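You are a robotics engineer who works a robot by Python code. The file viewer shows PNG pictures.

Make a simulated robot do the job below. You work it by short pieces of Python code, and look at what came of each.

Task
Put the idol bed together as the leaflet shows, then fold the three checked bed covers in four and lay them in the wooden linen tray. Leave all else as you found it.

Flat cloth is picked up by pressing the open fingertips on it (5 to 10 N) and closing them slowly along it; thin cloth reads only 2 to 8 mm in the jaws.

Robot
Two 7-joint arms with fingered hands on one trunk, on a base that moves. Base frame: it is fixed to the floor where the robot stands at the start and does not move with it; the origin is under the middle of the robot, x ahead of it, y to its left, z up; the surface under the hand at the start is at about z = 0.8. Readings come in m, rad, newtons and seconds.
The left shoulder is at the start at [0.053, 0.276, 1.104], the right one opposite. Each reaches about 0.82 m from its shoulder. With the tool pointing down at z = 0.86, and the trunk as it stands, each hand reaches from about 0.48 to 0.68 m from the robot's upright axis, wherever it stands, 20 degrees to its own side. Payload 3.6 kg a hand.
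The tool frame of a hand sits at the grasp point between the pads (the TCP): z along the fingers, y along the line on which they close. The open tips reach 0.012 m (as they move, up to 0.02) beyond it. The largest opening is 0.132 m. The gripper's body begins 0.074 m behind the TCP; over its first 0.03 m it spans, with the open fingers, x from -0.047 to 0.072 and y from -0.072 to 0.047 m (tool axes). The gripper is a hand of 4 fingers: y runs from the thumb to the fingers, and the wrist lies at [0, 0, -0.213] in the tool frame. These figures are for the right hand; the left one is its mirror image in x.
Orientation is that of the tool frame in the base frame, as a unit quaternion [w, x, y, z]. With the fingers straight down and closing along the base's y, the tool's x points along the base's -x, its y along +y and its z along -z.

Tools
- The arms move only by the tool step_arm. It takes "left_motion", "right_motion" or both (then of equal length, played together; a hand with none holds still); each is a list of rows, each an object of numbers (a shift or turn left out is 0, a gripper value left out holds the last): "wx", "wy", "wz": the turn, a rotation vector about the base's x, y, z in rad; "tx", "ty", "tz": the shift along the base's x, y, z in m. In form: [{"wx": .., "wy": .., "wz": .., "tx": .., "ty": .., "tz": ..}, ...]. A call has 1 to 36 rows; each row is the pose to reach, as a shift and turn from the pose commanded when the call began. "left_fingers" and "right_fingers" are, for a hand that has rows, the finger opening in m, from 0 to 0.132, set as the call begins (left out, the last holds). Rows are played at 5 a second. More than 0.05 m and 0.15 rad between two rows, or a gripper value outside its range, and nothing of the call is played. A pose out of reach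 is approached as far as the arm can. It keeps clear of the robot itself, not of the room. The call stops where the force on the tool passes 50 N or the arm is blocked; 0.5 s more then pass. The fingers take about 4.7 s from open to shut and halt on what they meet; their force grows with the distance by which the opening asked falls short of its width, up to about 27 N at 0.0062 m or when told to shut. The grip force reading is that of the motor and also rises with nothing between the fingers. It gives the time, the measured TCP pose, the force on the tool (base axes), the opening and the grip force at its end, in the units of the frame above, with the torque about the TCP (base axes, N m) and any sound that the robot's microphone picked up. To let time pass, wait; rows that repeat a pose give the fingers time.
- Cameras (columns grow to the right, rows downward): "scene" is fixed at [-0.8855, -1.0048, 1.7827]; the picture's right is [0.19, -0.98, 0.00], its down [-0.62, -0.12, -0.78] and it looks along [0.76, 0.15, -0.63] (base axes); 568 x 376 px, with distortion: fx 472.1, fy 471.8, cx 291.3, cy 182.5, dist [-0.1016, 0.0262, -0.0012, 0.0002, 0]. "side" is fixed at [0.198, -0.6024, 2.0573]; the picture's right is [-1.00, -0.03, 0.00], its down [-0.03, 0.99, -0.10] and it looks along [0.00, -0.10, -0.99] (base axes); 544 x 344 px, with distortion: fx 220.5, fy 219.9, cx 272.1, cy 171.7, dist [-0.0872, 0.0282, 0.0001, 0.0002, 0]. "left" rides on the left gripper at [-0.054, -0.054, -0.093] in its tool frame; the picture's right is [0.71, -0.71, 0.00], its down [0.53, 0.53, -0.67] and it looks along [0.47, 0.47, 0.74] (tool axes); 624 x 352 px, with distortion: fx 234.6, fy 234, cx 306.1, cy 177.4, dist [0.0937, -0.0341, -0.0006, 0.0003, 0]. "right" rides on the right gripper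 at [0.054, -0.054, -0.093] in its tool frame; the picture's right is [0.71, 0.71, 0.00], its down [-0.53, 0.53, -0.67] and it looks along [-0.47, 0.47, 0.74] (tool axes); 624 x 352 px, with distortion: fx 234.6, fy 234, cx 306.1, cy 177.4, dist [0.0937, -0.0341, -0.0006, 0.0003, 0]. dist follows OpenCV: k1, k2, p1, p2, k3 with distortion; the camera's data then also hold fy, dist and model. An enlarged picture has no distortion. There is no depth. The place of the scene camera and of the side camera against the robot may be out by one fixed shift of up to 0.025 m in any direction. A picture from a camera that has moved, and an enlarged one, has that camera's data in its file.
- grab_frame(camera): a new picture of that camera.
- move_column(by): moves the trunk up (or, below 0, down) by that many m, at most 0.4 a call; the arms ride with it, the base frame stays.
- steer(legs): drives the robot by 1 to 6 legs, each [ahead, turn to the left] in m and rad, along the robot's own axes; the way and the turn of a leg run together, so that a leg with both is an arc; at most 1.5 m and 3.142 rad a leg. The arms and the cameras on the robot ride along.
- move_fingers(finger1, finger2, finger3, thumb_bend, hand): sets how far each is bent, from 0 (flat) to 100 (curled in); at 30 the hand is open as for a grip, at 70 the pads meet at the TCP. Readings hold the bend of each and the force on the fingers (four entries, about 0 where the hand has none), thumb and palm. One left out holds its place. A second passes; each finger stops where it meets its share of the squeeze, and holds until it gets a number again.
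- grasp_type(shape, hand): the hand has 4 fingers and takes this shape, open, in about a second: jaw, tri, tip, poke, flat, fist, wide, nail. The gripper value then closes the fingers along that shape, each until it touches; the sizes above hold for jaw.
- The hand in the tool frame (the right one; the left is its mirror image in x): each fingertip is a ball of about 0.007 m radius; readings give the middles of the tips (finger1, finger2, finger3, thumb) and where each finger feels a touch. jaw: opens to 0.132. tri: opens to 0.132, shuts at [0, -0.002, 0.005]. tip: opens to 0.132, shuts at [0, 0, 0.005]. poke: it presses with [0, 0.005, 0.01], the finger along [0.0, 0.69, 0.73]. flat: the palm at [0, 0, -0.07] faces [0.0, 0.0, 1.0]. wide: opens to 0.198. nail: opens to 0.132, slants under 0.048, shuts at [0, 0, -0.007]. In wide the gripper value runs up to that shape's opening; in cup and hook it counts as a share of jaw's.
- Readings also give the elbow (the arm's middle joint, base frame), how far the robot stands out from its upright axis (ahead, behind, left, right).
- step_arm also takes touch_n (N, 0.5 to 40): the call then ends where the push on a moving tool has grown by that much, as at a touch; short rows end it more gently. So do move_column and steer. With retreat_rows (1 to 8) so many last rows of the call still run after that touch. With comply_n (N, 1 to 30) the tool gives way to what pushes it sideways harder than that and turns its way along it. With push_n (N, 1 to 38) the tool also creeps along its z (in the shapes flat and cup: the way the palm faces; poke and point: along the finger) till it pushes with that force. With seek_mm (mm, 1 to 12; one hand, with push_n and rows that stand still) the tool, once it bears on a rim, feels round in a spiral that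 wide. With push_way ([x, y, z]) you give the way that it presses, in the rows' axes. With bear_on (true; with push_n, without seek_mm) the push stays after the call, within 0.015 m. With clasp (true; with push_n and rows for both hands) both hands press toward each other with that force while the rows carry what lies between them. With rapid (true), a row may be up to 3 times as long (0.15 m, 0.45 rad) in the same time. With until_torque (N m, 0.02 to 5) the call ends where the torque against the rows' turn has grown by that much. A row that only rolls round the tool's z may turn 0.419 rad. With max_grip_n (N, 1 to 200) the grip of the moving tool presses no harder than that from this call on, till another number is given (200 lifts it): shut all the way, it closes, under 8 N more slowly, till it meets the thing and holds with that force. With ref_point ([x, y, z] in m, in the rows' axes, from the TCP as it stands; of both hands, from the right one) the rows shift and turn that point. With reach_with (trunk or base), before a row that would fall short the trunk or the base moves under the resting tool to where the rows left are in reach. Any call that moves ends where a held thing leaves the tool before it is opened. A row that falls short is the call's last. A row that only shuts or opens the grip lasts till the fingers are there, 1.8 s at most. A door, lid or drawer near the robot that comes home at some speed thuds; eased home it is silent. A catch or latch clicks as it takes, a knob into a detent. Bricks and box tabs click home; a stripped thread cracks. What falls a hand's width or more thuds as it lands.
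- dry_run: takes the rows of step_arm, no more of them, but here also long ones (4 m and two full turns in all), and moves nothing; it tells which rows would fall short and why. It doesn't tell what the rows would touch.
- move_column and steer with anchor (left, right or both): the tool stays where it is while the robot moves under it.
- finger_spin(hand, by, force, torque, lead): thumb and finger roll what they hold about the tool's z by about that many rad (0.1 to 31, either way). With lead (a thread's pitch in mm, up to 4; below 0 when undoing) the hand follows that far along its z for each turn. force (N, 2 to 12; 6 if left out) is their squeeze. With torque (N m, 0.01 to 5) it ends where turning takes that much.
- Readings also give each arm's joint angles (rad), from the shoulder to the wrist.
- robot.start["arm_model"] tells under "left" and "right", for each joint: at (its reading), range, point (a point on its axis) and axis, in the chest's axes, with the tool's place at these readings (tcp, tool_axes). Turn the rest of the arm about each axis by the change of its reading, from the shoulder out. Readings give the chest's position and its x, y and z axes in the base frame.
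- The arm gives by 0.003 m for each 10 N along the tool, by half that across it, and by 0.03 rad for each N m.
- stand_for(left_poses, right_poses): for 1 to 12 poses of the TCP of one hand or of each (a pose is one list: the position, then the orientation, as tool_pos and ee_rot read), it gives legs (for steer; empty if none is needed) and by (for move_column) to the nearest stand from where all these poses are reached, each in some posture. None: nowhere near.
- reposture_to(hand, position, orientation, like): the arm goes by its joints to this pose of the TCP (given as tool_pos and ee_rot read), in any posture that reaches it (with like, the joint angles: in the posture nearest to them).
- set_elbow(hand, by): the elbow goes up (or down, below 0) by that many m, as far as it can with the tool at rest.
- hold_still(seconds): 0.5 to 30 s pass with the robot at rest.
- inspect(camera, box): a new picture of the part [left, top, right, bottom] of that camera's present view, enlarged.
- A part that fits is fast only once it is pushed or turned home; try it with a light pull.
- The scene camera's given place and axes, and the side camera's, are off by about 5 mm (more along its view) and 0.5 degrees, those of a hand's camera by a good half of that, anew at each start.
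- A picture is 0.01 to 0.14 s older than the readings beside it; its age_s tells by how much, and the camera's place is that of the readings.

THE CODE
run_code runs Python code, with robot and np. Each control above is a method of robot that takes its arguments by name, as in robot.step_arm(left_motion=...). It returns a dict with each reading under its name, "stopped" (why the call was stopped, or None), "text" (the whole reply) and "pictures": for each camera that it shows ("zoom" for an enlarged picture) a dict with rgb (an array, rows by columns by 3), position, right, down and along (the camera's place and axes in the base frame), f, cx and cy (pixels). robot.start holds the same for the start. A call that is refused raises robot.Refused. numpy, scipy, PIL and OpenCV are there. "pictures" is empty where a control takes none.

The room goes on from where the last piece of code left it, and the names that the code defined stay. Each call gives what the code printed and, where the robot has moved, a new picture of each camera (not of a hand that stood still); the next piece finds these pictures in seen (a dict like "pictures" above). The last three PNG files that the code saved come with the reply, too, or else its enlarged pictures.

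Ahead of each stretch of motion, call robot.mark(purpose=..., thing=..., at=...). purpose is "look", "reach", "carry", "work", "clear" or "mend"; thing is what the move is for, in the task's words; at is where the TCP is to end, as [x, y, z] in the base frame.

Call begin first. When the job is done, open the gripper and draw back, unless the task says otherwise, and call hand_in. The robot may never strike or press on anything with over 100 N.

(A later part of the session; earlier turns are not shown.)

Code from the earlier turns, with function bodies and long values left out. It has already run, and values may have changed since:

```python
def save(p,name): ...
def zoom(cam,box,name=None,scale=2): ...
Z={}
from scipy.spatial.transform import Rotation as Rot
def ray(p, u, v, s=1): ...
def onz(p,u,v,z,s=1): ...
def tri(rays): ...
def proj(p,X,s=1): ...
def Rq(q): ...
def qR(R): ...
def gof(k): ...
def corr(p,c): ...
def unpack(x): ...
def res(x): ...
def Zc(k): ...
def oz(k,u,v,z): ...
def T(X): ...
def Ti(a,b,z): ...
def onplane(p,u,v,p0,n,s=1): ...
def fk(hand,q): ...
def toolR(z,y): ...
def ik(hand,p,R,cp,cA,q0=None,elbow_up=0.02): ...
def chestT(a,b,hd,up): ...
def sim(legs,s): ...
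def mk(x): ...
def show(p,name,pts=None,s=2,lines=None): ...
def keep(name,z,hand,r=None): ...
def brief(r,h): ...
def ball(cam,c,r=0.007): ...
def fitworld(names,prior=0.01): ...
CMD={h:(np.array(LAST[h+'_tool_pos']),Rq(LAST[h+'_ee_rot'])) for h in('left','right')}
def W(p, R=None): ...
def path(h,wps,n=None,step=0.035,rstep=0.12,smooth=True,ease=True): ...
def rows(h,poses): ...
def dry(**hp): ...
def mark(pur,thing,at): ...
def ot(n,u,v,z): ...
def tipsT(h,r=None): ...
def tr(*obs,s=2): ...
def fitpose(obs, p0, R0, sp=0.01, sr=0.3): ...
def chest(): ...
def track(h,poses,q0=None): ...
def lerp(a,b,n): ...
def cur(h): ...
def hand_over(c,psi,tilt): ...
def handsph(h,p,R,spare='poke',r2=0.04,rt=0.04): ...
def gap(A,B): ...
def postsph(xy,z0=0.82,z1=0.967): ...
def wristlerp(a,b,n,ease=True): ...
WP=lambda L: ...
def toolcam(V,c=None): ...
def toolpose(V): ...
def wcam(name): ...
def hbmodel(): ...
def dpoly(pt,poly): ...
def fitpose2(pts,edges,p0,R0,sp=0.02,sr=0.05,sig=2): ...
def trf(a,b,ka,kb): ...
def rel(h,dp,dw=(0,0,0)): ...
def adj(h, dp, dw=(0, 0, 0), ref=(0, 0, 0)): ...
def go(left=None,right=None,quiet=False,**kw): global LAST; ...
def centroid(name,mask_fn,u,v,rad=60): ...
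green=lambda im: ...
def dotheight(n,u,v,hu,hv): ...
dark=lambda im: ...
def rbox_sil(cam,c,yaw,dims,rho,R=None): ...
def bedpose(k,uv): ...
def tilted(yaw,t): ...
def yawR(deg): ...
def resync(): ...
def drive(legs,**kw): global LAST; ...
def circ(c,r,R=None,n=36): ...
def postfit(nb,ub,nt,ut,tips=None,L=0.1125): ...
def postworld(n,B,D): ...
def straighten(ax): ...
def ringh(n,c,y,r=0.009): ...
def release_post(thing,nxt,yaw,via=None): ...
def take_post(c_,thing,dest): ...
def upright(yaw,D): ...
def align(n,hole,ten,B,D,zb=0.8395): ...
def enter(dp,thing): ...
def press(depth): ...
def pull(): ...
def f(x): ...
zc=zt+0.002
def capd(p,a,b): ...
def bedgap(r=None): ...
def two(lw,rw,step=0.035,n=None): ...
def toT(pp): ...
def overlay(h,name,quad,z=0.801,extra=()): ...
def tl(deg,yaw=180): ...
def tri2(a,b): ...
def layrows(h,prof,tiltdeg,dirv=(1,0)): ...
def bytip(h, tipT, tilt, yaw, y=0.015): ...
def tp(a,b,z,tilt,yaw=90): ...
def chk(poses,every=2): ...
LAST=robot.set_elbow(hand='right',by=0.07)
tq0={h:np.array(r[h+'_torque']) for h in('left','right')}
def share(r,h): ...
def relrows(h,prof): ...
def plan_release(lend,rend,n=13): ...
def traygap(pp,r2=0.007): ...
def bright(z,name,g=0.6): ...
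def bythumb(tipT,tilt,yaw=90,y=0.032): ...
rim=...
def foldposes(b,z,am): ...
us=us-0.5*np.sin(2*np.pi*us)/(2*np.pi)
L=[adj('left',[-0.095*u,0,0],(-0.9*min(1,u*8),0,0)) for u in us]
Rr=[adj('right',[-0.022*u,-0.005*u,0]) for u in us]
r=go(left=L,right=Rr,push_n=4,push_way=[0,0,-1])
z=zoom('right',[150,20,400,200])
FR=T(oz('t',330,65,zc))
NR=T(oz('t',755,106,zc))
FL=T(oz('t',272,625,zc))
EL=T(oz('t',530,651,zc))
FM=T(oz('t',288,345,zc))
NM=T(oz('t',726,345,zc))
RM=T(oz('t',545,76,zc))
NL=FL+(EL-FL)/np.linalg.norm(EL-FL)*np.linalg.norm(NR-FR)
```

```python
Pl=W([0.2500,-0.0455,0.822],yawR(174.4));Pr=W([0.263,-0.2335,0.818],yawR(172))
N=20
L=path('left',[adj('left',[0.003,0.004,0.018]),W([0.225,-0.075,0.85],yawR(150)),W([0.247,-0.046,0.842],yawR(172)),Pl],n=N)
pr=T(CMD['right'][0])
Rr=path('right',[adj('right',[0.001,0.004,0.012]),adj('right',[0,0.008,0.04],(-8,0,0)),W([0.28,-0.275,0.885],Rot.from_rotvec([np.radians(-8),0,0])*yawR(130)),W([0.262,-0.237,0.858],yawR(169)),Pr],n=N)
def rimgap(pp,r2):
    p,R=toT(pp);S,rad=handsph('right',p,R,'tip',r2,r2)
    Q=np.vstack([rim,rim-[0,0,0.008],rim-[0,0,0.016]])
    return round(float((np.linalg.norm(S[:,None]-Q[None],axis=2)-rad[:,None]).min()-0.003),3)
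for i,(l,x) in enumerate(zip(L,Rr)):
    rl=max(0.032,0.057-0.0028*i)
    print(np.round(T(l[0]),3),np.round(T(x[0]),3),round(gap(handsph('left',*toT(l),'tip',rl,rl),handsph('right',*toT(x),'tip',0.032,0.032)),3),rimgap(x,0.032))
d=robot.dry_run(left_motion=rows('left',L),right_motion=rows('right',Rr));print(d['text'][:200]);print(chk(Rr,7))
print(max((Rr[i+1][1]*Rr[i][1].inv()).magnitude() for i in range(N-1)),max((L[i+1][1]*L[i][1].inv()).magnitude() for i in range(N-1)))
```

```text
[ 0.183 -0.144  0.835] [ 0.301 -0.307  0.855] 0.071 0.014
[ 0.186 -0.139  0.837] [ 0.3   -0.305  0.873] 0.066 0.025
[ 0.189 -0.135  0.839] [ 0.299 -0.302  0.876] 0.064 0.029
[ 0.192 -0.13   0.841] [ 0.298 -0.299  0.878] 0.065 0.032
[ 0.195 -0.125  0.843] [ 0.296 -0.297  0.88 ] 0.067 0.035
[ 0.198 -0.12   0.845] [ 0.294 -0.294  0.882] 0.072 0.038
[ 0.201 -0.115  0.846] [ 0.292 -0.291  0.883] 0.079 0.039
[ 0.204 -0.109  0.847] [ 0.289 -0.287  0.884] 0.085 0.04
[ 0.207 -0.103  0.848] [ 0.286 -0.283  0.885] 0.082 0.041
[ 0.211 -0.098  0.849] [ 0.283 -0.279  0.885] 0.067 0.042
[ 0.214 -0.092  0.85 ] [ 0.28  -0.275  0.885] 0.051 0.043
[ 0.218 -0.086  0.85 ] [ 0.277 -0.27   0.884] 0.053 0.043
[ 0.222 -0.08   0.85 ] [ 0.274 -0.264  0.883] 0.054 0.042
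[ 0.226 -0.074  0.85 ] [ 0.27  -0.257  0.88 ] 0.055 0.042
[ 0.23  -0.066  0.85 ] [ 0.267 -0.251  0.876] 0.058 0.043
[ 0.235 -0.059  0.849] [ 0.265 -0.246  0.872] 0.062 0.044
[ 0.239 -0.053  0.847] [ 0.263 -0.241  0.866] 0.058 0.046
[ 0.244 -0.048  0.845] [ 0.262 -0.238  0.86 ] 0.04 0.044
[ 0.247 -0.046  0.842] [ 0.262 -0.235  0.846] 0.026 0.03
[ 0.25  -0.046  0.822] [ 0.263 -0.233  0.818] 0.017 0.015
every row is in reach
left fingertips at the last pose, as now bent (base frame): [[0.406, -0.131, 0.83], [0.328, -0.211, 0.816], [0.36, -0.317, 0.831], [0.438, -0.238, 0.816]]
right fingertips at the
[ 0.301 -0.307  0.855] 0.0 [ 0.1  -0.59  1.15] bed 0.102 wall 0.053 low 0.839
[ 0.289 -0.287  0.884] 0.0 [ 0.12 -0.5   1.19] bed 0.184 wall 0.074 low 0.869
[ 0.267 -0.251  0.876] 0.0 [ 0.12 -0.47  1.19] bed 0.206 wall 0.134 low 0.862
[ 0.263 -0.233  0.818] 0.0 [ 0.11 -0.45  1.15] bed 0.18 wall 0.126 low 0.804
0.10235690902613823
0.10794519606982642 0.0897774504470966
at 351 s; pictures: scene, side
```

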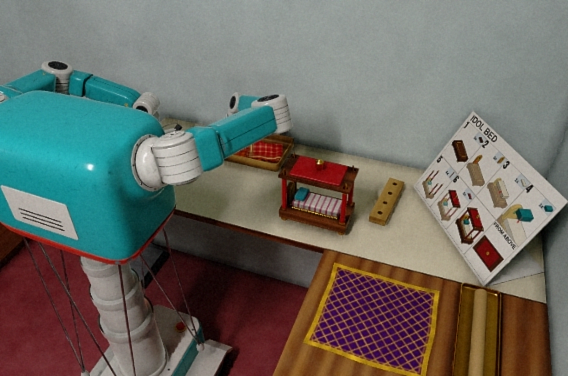

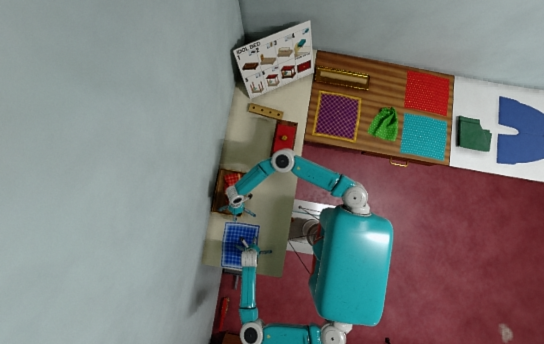

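```python
N=23
L=path('left',[adj('left',[0.002,0.002,0.016]),W([0.225,-0.075,0.85],yawR(150)),W([0.247,-0.046,0.842],yawR(172)),Pl],n=N,step=0.014)
Rr=path('right',[adj('right',[0.001,0.004,0.012]),adj('right',[0,0.008,0.04],(-8,0,0)),W([0.28,-0.275,0.885],Rot.from_rotvec([np.radians(-8),0,0])*yawR(130)),W([0.262,-0.237,0.858],yawR(169)),Pr],n=N,step=0.014)
print(min(gap(handsph('left',*toT(l),'tip',0.035,0.035),handsph('right',*toT(x),'tip',0.032,0.032)) for l,x in zip(L,Rr)),min(rimgap(x,0.032) for x in Rr),max((Rr[i+1][1]*Rr[i][1].inv()).magnitude() for i in range(N-1)))
mark('reach','blue checked bed cover',Pr[0])
r=go(left=L,right=Rr,left_fingers=0.05)
Z['t']=zoom('side',[200,165,290,280],'a.png')
quad=[FR,NR,NL,FL]
overlay('right','br1',quad);overlay('left','bl2',quad,0.805)
```

```text
0.017127546980392948 0.013 0.11275958976802816
t 355.7 stopped None left T [ 0.2494 -0.0453  0.8204] F [0.0, -0.1, 0.4] Tq [0.01, -0.01, 0.0] open 0.0504 grip 0.1 tip bend [8.0, 55.0, 5.0, 55.0] ff [0.0, 0.0, 0.1, 0.0, 0.0, 0.1] 
 tips [[-0.093, -0.0005, -0.0072], [-0.0003, 0.0319, 0.0048], [0.0965, -0.0004, -0.0106], [-0.0008, -0.0317, 0.0039]] 
 q [1.26, 0.757, -1.405, 1.557, -1.731, 1.311, 0.969] elbow [0.0893 0.1848 1.1129]
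 err [-0.0006  0.0002 -0.0016] 0.0071
t 355.7 stopped None right T [ 0.2622 -0.2344  0.8155] F [-0.1, 0.4, 0.3] Tq [-0.07, -0.04, 0.01] open 0.0493 grip 0.0 tip bend [6.0, 55.0, 5.0, 55.0] ff [0.1, 0.0, 0.1, 0.0, 0.1, 0.0] 
 tips [[0.0957, 0.0004, -0.0103], [-0.0001, 0.0304, 0.0047], [-0.097, 0.0001, -0.009], [-0.0001, -0.031, 0.0041]] 
 q [1.567, 0.23, -1.738, 1.065, 1.766, -1.141, -1.904] elbow [ 0.1157 -0.4568  1.145 ]
 err [-0.0008 -0.0009 -0.0025] 0.008
at 356 s; pictures: scene, right, left, side, a.png, br1.png, bl2.png
```

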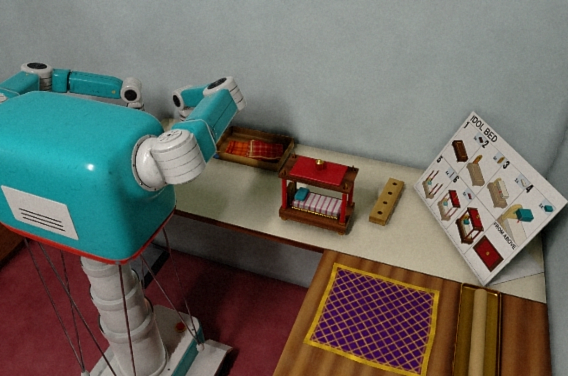

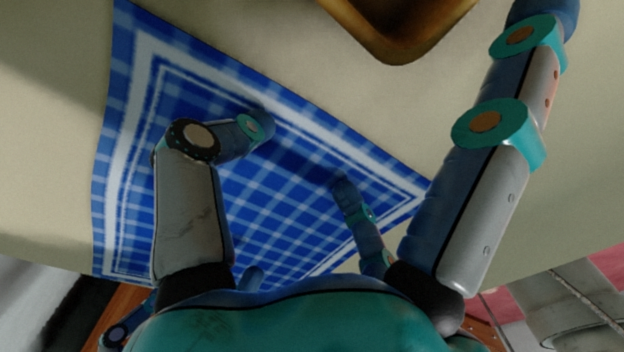

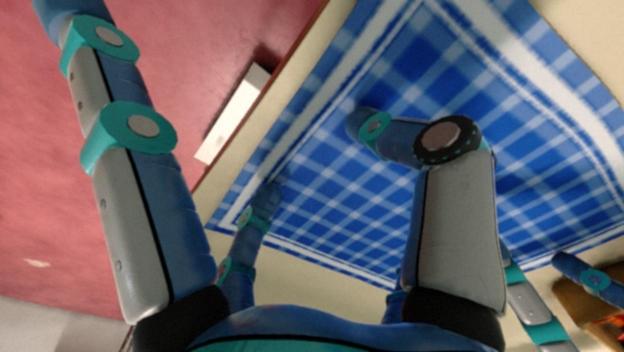

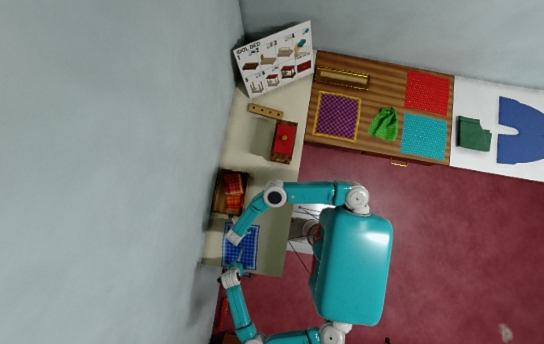

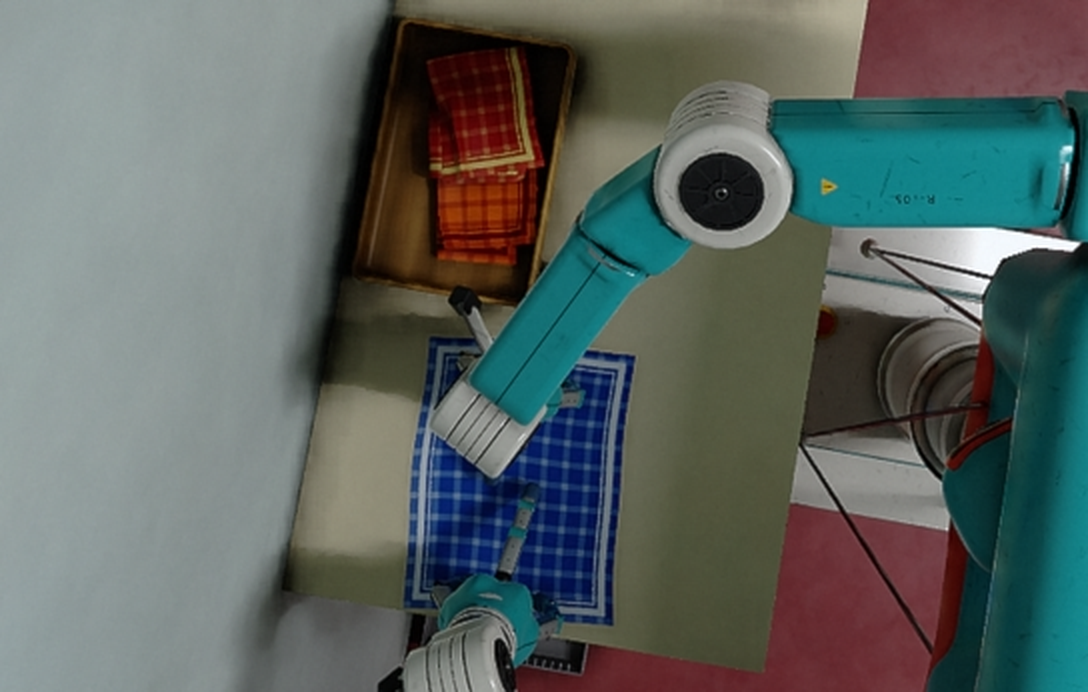

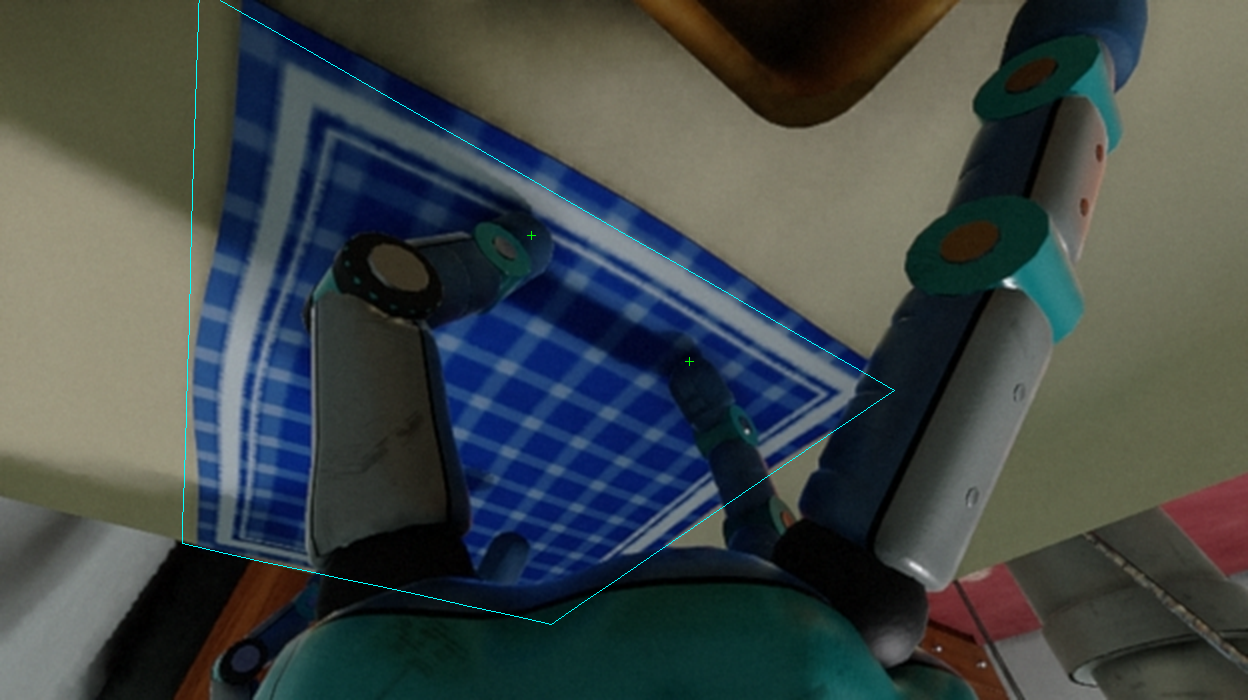

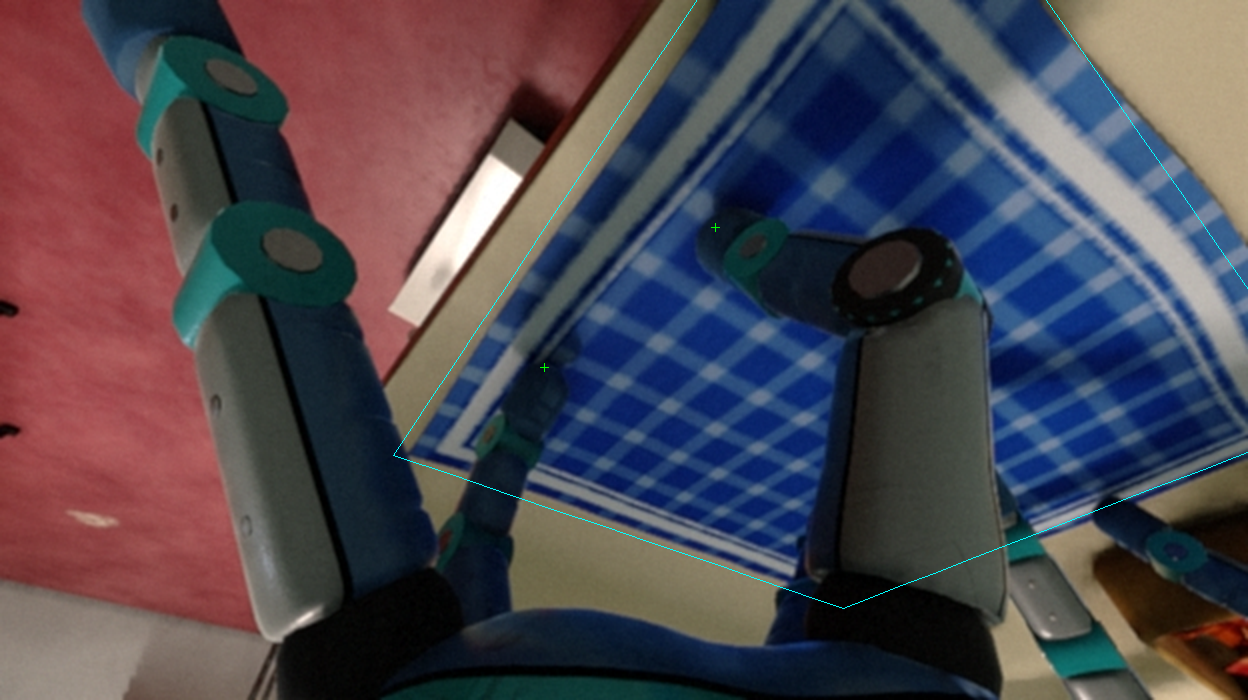

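```python
z=zoom('side',[205,165,265,220]);Z['t']=z;bright(z,'a.png',0.7)
z=zoom('scene',[215,120,300,175]);Z['s']=z;bright(z,'b.png',0.7)
for nm,u,v in[('far',240,30),('far',225,190),('far',197,330),('near',850,402),('near',780,455),('side',560,155),('side',700,245)]: print(nm,np.round(ot('br1',u,v,0.801),4))
for nm,u,v in[('far',1050,5),('far',1150,125),('near',408,452),('near',600,528),('side',600,190)]: print(nm,np.round(ot('bl2',u,v,0.805),4))
```

```text
far [ 0.3585 -0.2438  0.801 ]
far [ 0.3559 -0.2068  0.801 ]
far [ 0.3559 -0.1544  0.801 ]
near [ 0.1761 -0.248   0.801 ]
near [ 0.1718 -0.2142  0.801 ]
side [ 0.2976 -0.2598  0.801 ]
side [ 0.2572 -0.2617  0.801 ]
far [ 0.3479 -0.062   0.805 ]
far [ 0.3529 -0.0999  0.805 ]
near [ 0.1524 -0.0272  0.805 ]
near [ 0.1529 -0.1131  0.805 ]
side [ 0.2711 -0.0211  0.805 ]
at 356 s; pictures: a.png, b.png
```

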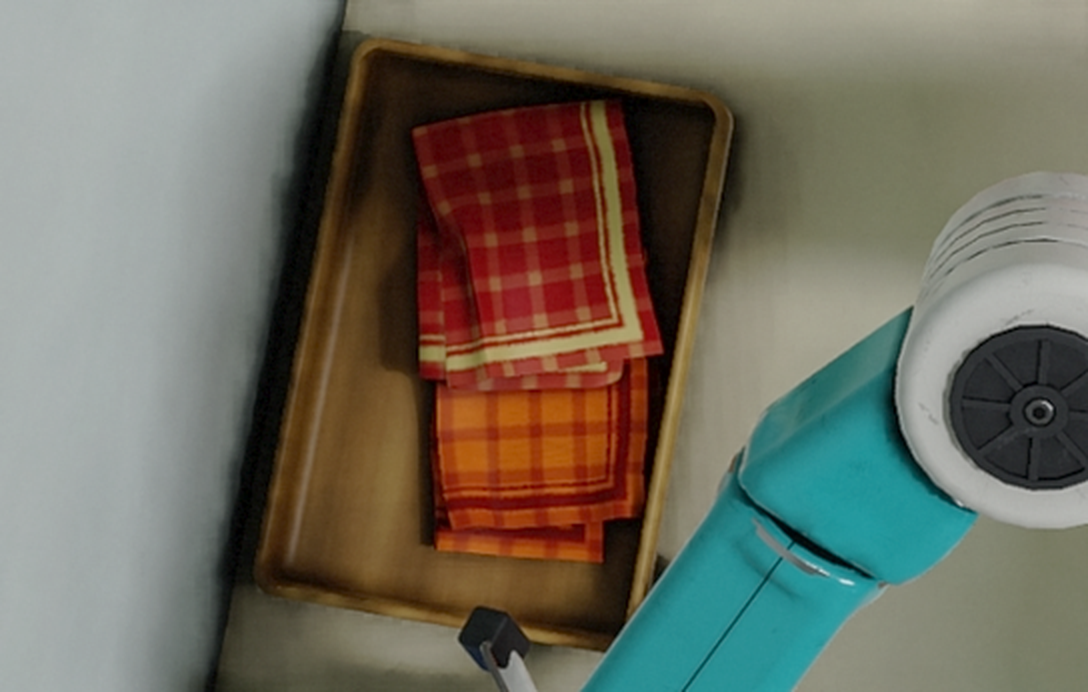

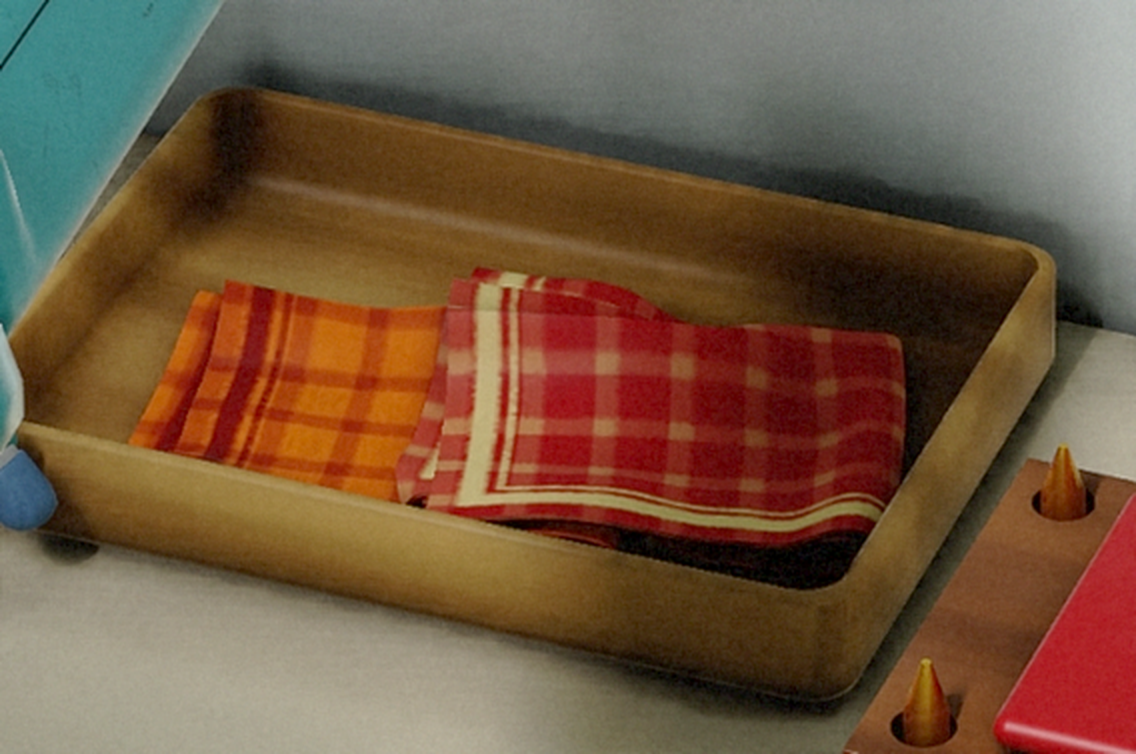

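```python
tq0['left']=np.array(LAST['left_torque']);tq0['right']=np.array(LAST['right_torque'])
mark('work','blue checked bed cover',CMD['right'][0])
r=go(left=[CMD['left']]*4,right=[adj('right',[0.0015,0,0])]*4,push_n=8)
for h in('left','right'): print(h,share(r,h),tipsT(h))
```

```text
t 356.8 stopped None left T [ 0.2497 -0.0458  0.8162] F [0.5, 1.4, 9.6] Tq [0.04, 0.11, -0.01] open 0.0517 grip 0.0 tip bend [8.0, 55.0, 5.0, 54.0] ff [0.1, 0.1, 0.0, 0.0, 0.0, 0.1] 
 tips [[-0.093, -0.0005, -0.0072], [0.0001, 0.0304, 0.005], [0.0965, -0.0004, -0.0106], [-0.0008, -0.0317, 0.0039]] 
 q [1.253, 0.75, -1.408, 1.545, -1.738, 1.304, 0.963] elbow [0.0887 0.1829 1.1099]
 err [-0.0003 -0.0003 -0.0058] 0.0099
t 356.8 stopped None right T [ 0.2633 -0.2341  0.8117] F [-0.7, 0.2, 6.4] Tq [-0.02, 0.03, 0.0] open 0.0511 grip 0.0 tip bend [6.0, 56.0, 5.0, 54.0] ff [0.0, 0.0, 0.0, 0.0, 0.0, 0.0] 
 tips [[0.0957, 0.0004, -0.0103], [-0.0001, 0.0304, 0.0047], [-0.097, 0.0001, -0.009], [-0.0001, -0.031, 0.0041]] 
 q [1.557, 0.22, -1.737, 1.045, 1.759, -1.138, -1.913] elbow [ 0.1146 -0.455   1.1409]
 err [-0.0012 -0.0006 -0.0063] 0.0088
left -0.012885260679006241 [[ 0.2598  0.0467  0.8234]
 [ 0.2195 -0.0427  0.811 ]
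 [ 0.2399 -0.1418  0.8269]
 [ 0.2813 -0.0483  0.8125]]
right -0.01269354466482142 [[ 0.2488 -0.3287  0.8216]
 [ 0.2332 -0.2295  0.8071]
 [ 0.2774 -0.1382  0.8211]
 [ 0.2939 -0.2385  0.8075]]
at 357 s; pictures: scene, right, left, side
```

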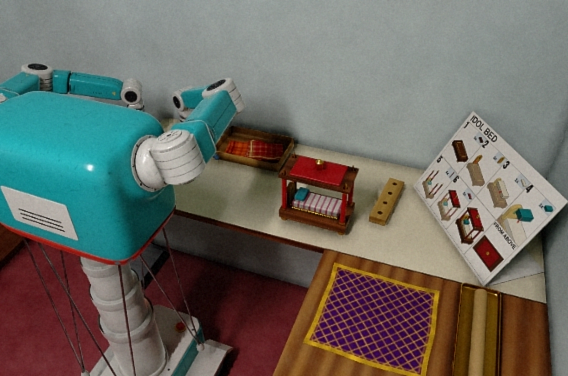

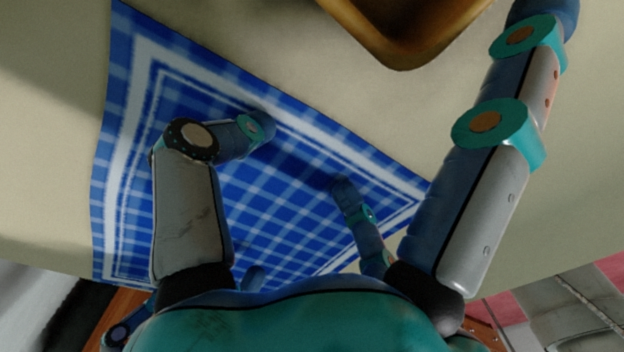

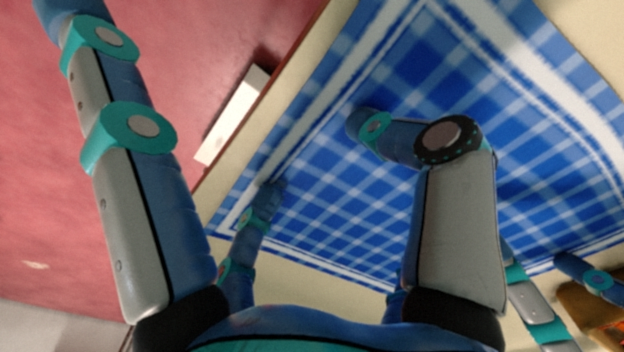

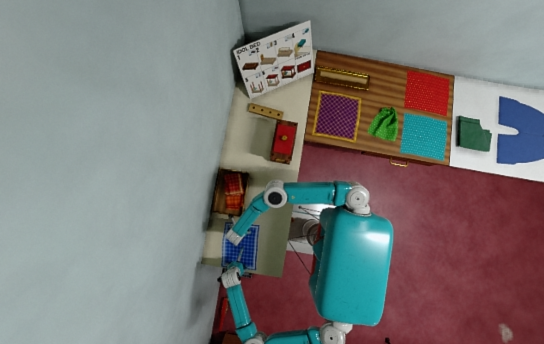

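```python
r=go(left=[adj('left',[0,0,0],(0,0.25,0))]*9,right=[adj('right',[0,0,0],(0,0.25,0))]*9,push_n=8,left_fingers=0.0,right_fingers=0.0)
for h in('left','right'): print(h,tipsT(h))
Z['t']=zoom('side',[218,217,268,272],'a.png')
```

```text
t 359.1 stopped None left T [ 0.2501 -0.0459  0.8181] F [0.3, 0.3, 11.3] Tq [0.01, -0.01, -0.01] open 0.0 grip 4.6 tip bend [8.0, 68.0, 5.0, 70.0] ff [0.0, 0.1, 0.1, 0.0, 0.1, 0.0] 
 tips [[-0.0922, 0.0005, -0.0063], [-0.0002, 0.0087, 0.0058], [0.0965, -0.0004, -0.0106], [0.0003, -0.0054, 0.0061]] 
 q [1.255, 0.75, -1.405, 1.539, -1.73, 1.306, 0.956] elbow [0.0887 0.1829 1.1099]
 err [ 0.0004 -0.0001  0.0019] 0.0114
t 359.1 stopped None right T [ 0.2638 -0.2336  0.8133] F [-1.0, 0.0, 11.1] Tq [-0.07, -0.13, 0.01] open 0.0 grip 13.9 tip bend [6.0, 68.0, 5.0, 70.0] ff [0.0, 0.1, 0.0, 0.1, 0.0, 0.0] 
 tips [[0.0957, 0.0004, -0.0103], [0.0007, 0.0099, 0.0062], [-0.097, 0.0001, -0.009], [0.0004, -0.0041, 0.0063]] 
 q [1.559, 0.222, -1.733, 1.044, 1.759, -1.14, -1.915] elbow [ 0.1147 -0.4549  1.1419]
 err [0.0005 0.0005 0.0016] 0.0104
left [[ 0.2592  0.0459  0.8239]
 [ 0.2415 -0.0448  0.8123]
 [ 0.2404 -0.1418  0.8292]
 [ 0.2555 -0.0468  0.812 ]]
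right [[ 0.2494 -0.3283  0.8231]
 [ 0.2539 -0.2328  0.8071]
 [ 0.2779 -0.1377  0.8228]
 [ 0.2678 -0.2346  0.807 ]]
at 359 s; pictures: scene, right, left, side, a.png
```

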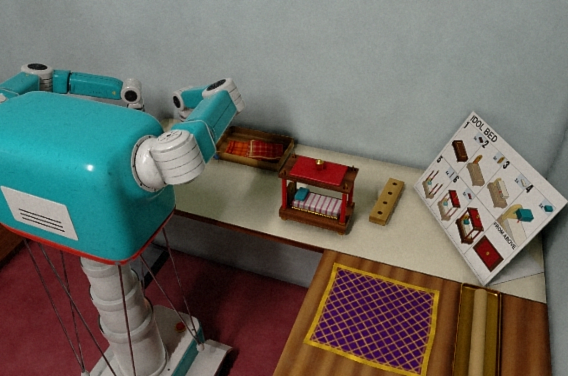

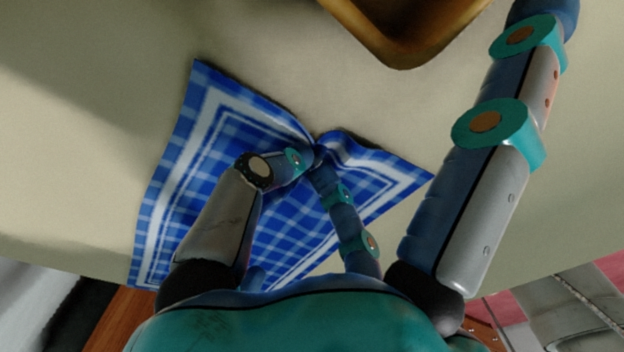

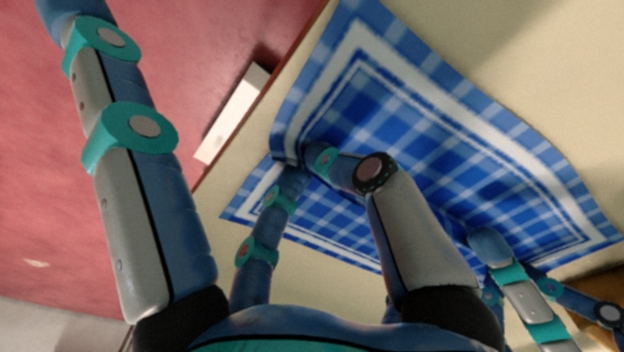

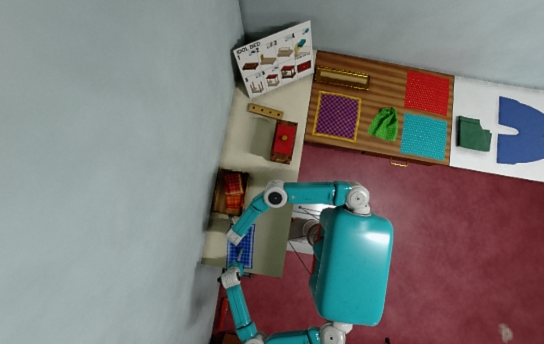

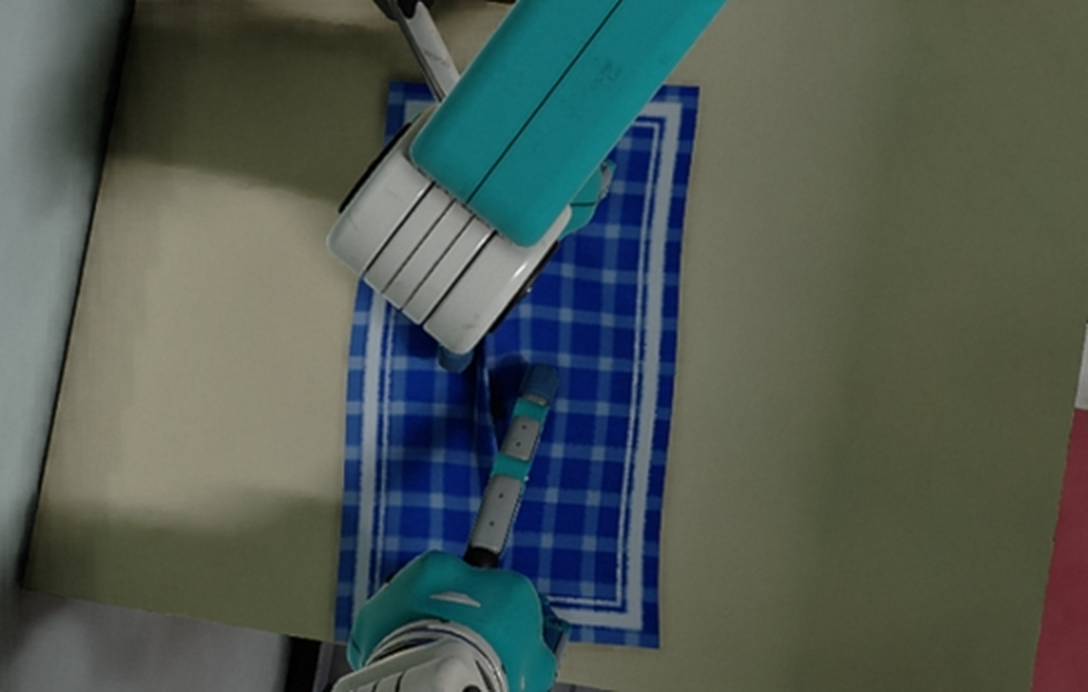

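```python
z=zoom('right',[220,90,400,200]);bright(z,'a.png',0.7)
z=zoom('left',[220,100,400,210]);bright(z,'b.png',0.7)
z=zoom('left',[300,130,560,310]);bright(z,'c.png',0.7)
```

```text
at 359 s; pictures: a.png, b.png, c.png
```

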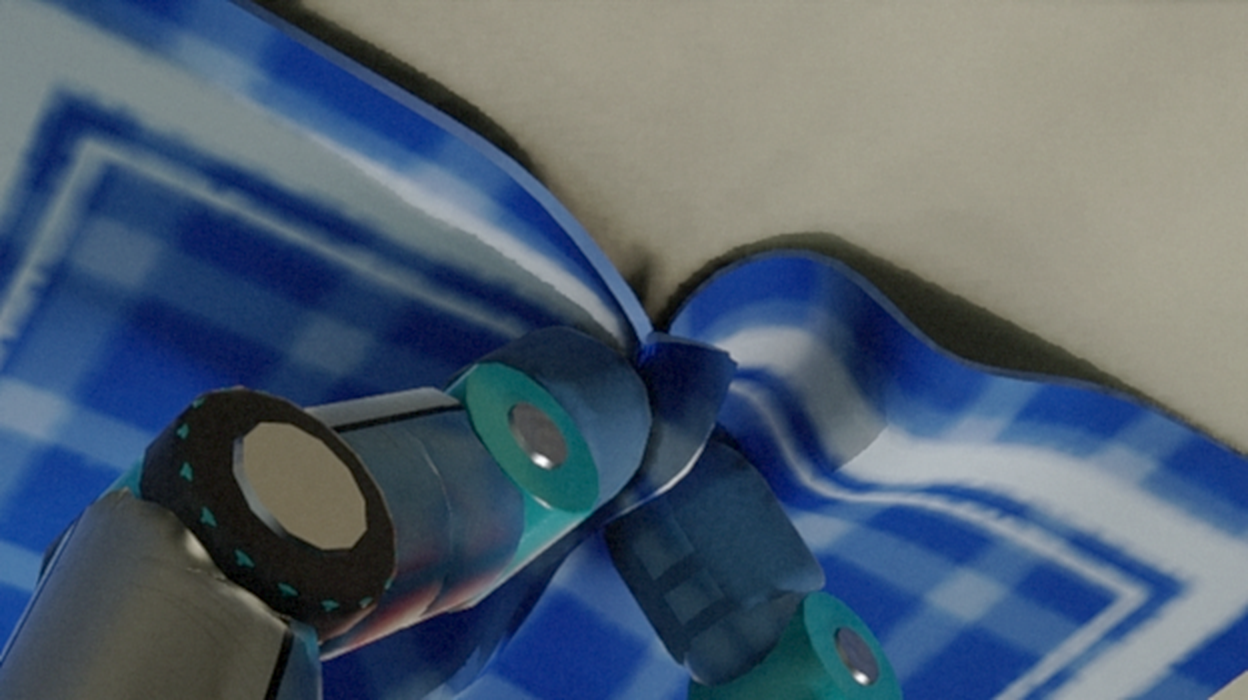

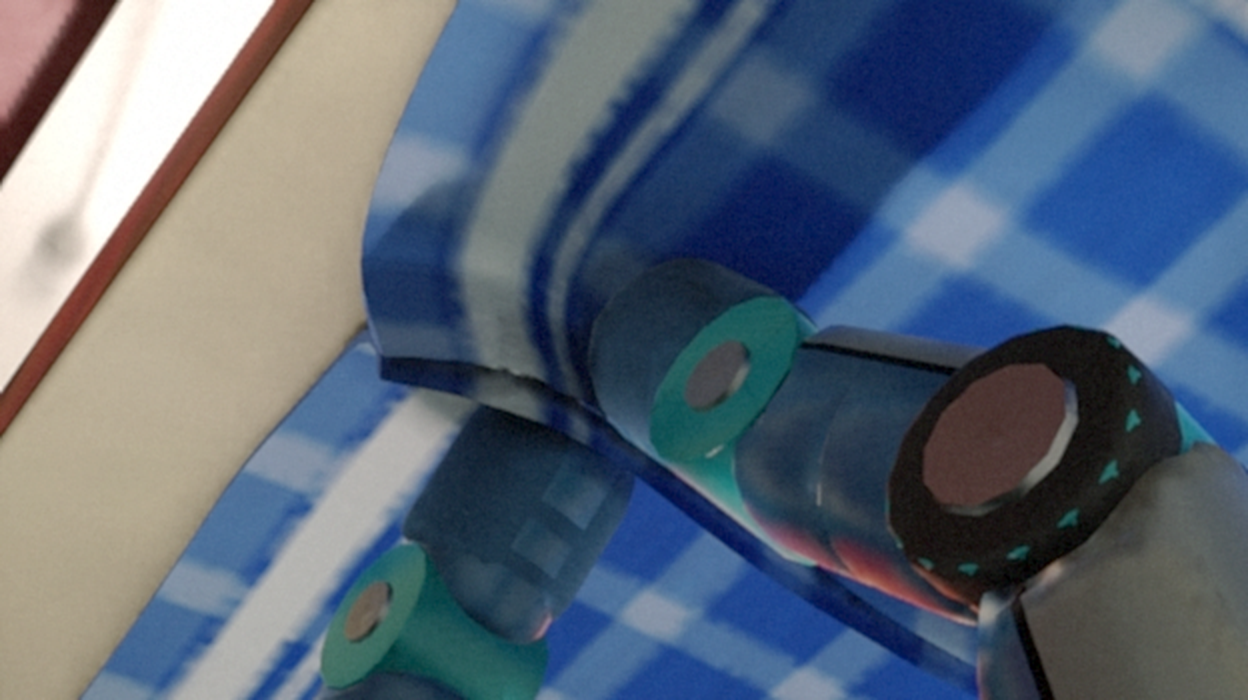

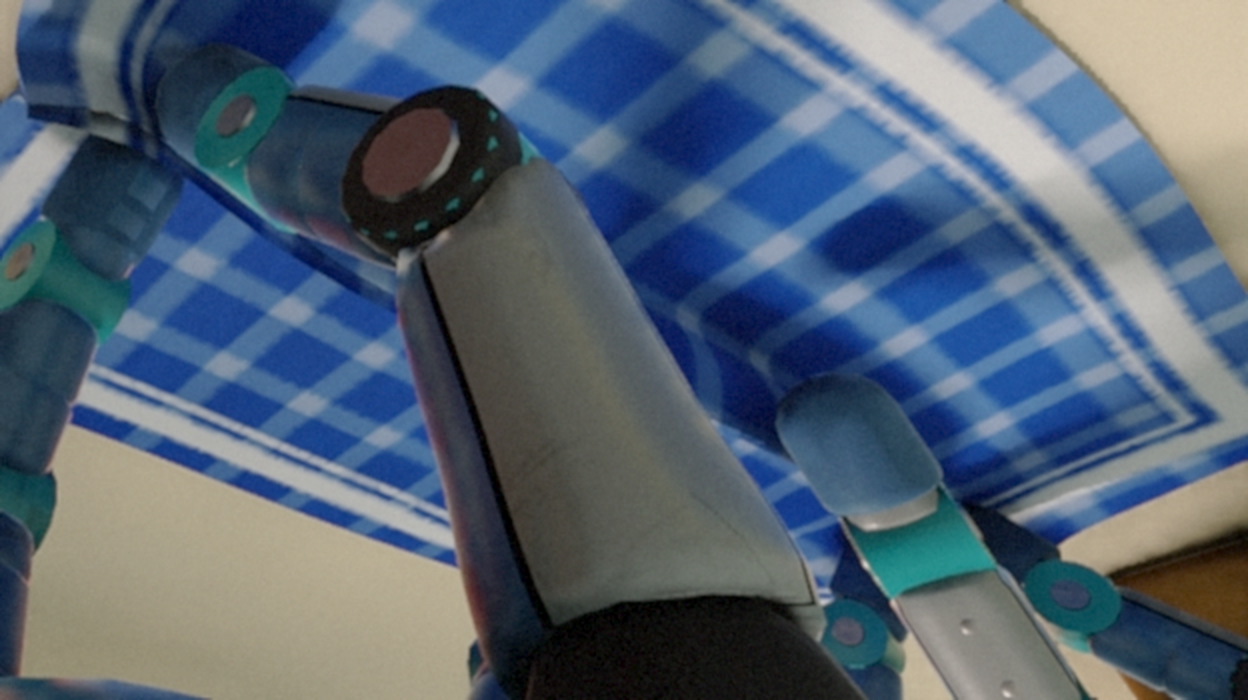

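```python
pl=T(CMD['left'][0]);pr=T(CMD['right'][0])
L=path('left',[W([pl[0],pl[1],0.901],yawR(174.4))],n=9);Rr=path('right',[W([pr[0],pr[1],0.897],yawR(172))],n=9)
mark('work','blue checked bed cover',Rr[-1][0])
r=go(left=L,right=Rr)
resync()
for h in('left','right'): print(h,tipsT(h))
z=zoom('right',[150,20,470,230]);keep('br2',z,'right');bright(z,'a.png',0.7)
z=zoom('left',[150,20,470,230]);keep('bl3',z,'left');bright(z,'b.png',0.7)
Z['t']=zoom('side',[218,217,268,272],'c.png')
```

```text
t 362.2 stopped None left T [ 0.2498 -0.0454  0.8957] F [0.0, -0.1, 0.2] Tq [0.01, -0.01, 0.0] open 0.0 grip 8.1 tip bend [28.0, 68.0, 27.0, 70.0] ff [0.0, 0.0, 0.0, 0.1, 0.0, 0.1] 
 tips [[-0.0747, -0.0007, 0.0044], [-0.0002, 0.0087, 0.0058], [0.0751, 0.0004, 0.0039], [0.0003, -0.0054, 0.0061]] 
 q [1.358, 0.824, -1.337, 1.628, -1.625, 1.426, 0.977] elbow [0.0902 0.193  1.1531]
 err [-0.0003  0.0005 -0.0053] 0.0078
t 362.2 stopped None right T [ 0.2635 -0.2342  0.8913] F [-0.2, 0.3, -0.2] Tq [-0.05, -0.06, 0.01] open 0.0 grip 27.4 tip bend [27.0, 69.0, 28.0, 70.0] ff [0.1, 0.0, 0.1, 0.1, 0.0, 0.0] 
 tips [[0.0755, -0.0003, 0.0041], [0.0001, 0.0097, 0.0061], [-0.0743, -0.0001, 0.0042], [-0.0003, -0.0025, 0.0064]] 
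 q [1.679, 0.314, -1.67, 1.166, 1.817, -1.239, -1.876] elbow [ 0.1177 -0.4695  1.1932]
 err [-0.0003 -0.0006 -0.0057] 0.0086
left [[ 0.2583  0.0288  0.8911]
 [ 0.2412 -0.0443  0.8899]
 [ 0.2416 -0.1201  0.892 ]
 [ 0.2552 -0.0463  0.8896]]
right [[ 0.2527 -0.3089  0.887 ]
 [ 0.2539 -0.2328  0.8852]
 [ 0.2745 -0.1607  0.8873]
 [ 0.266  -0.2342  0.8849]]
at 363 s; pictures: scene, right, left, side, a.png, b.png, c.png
```

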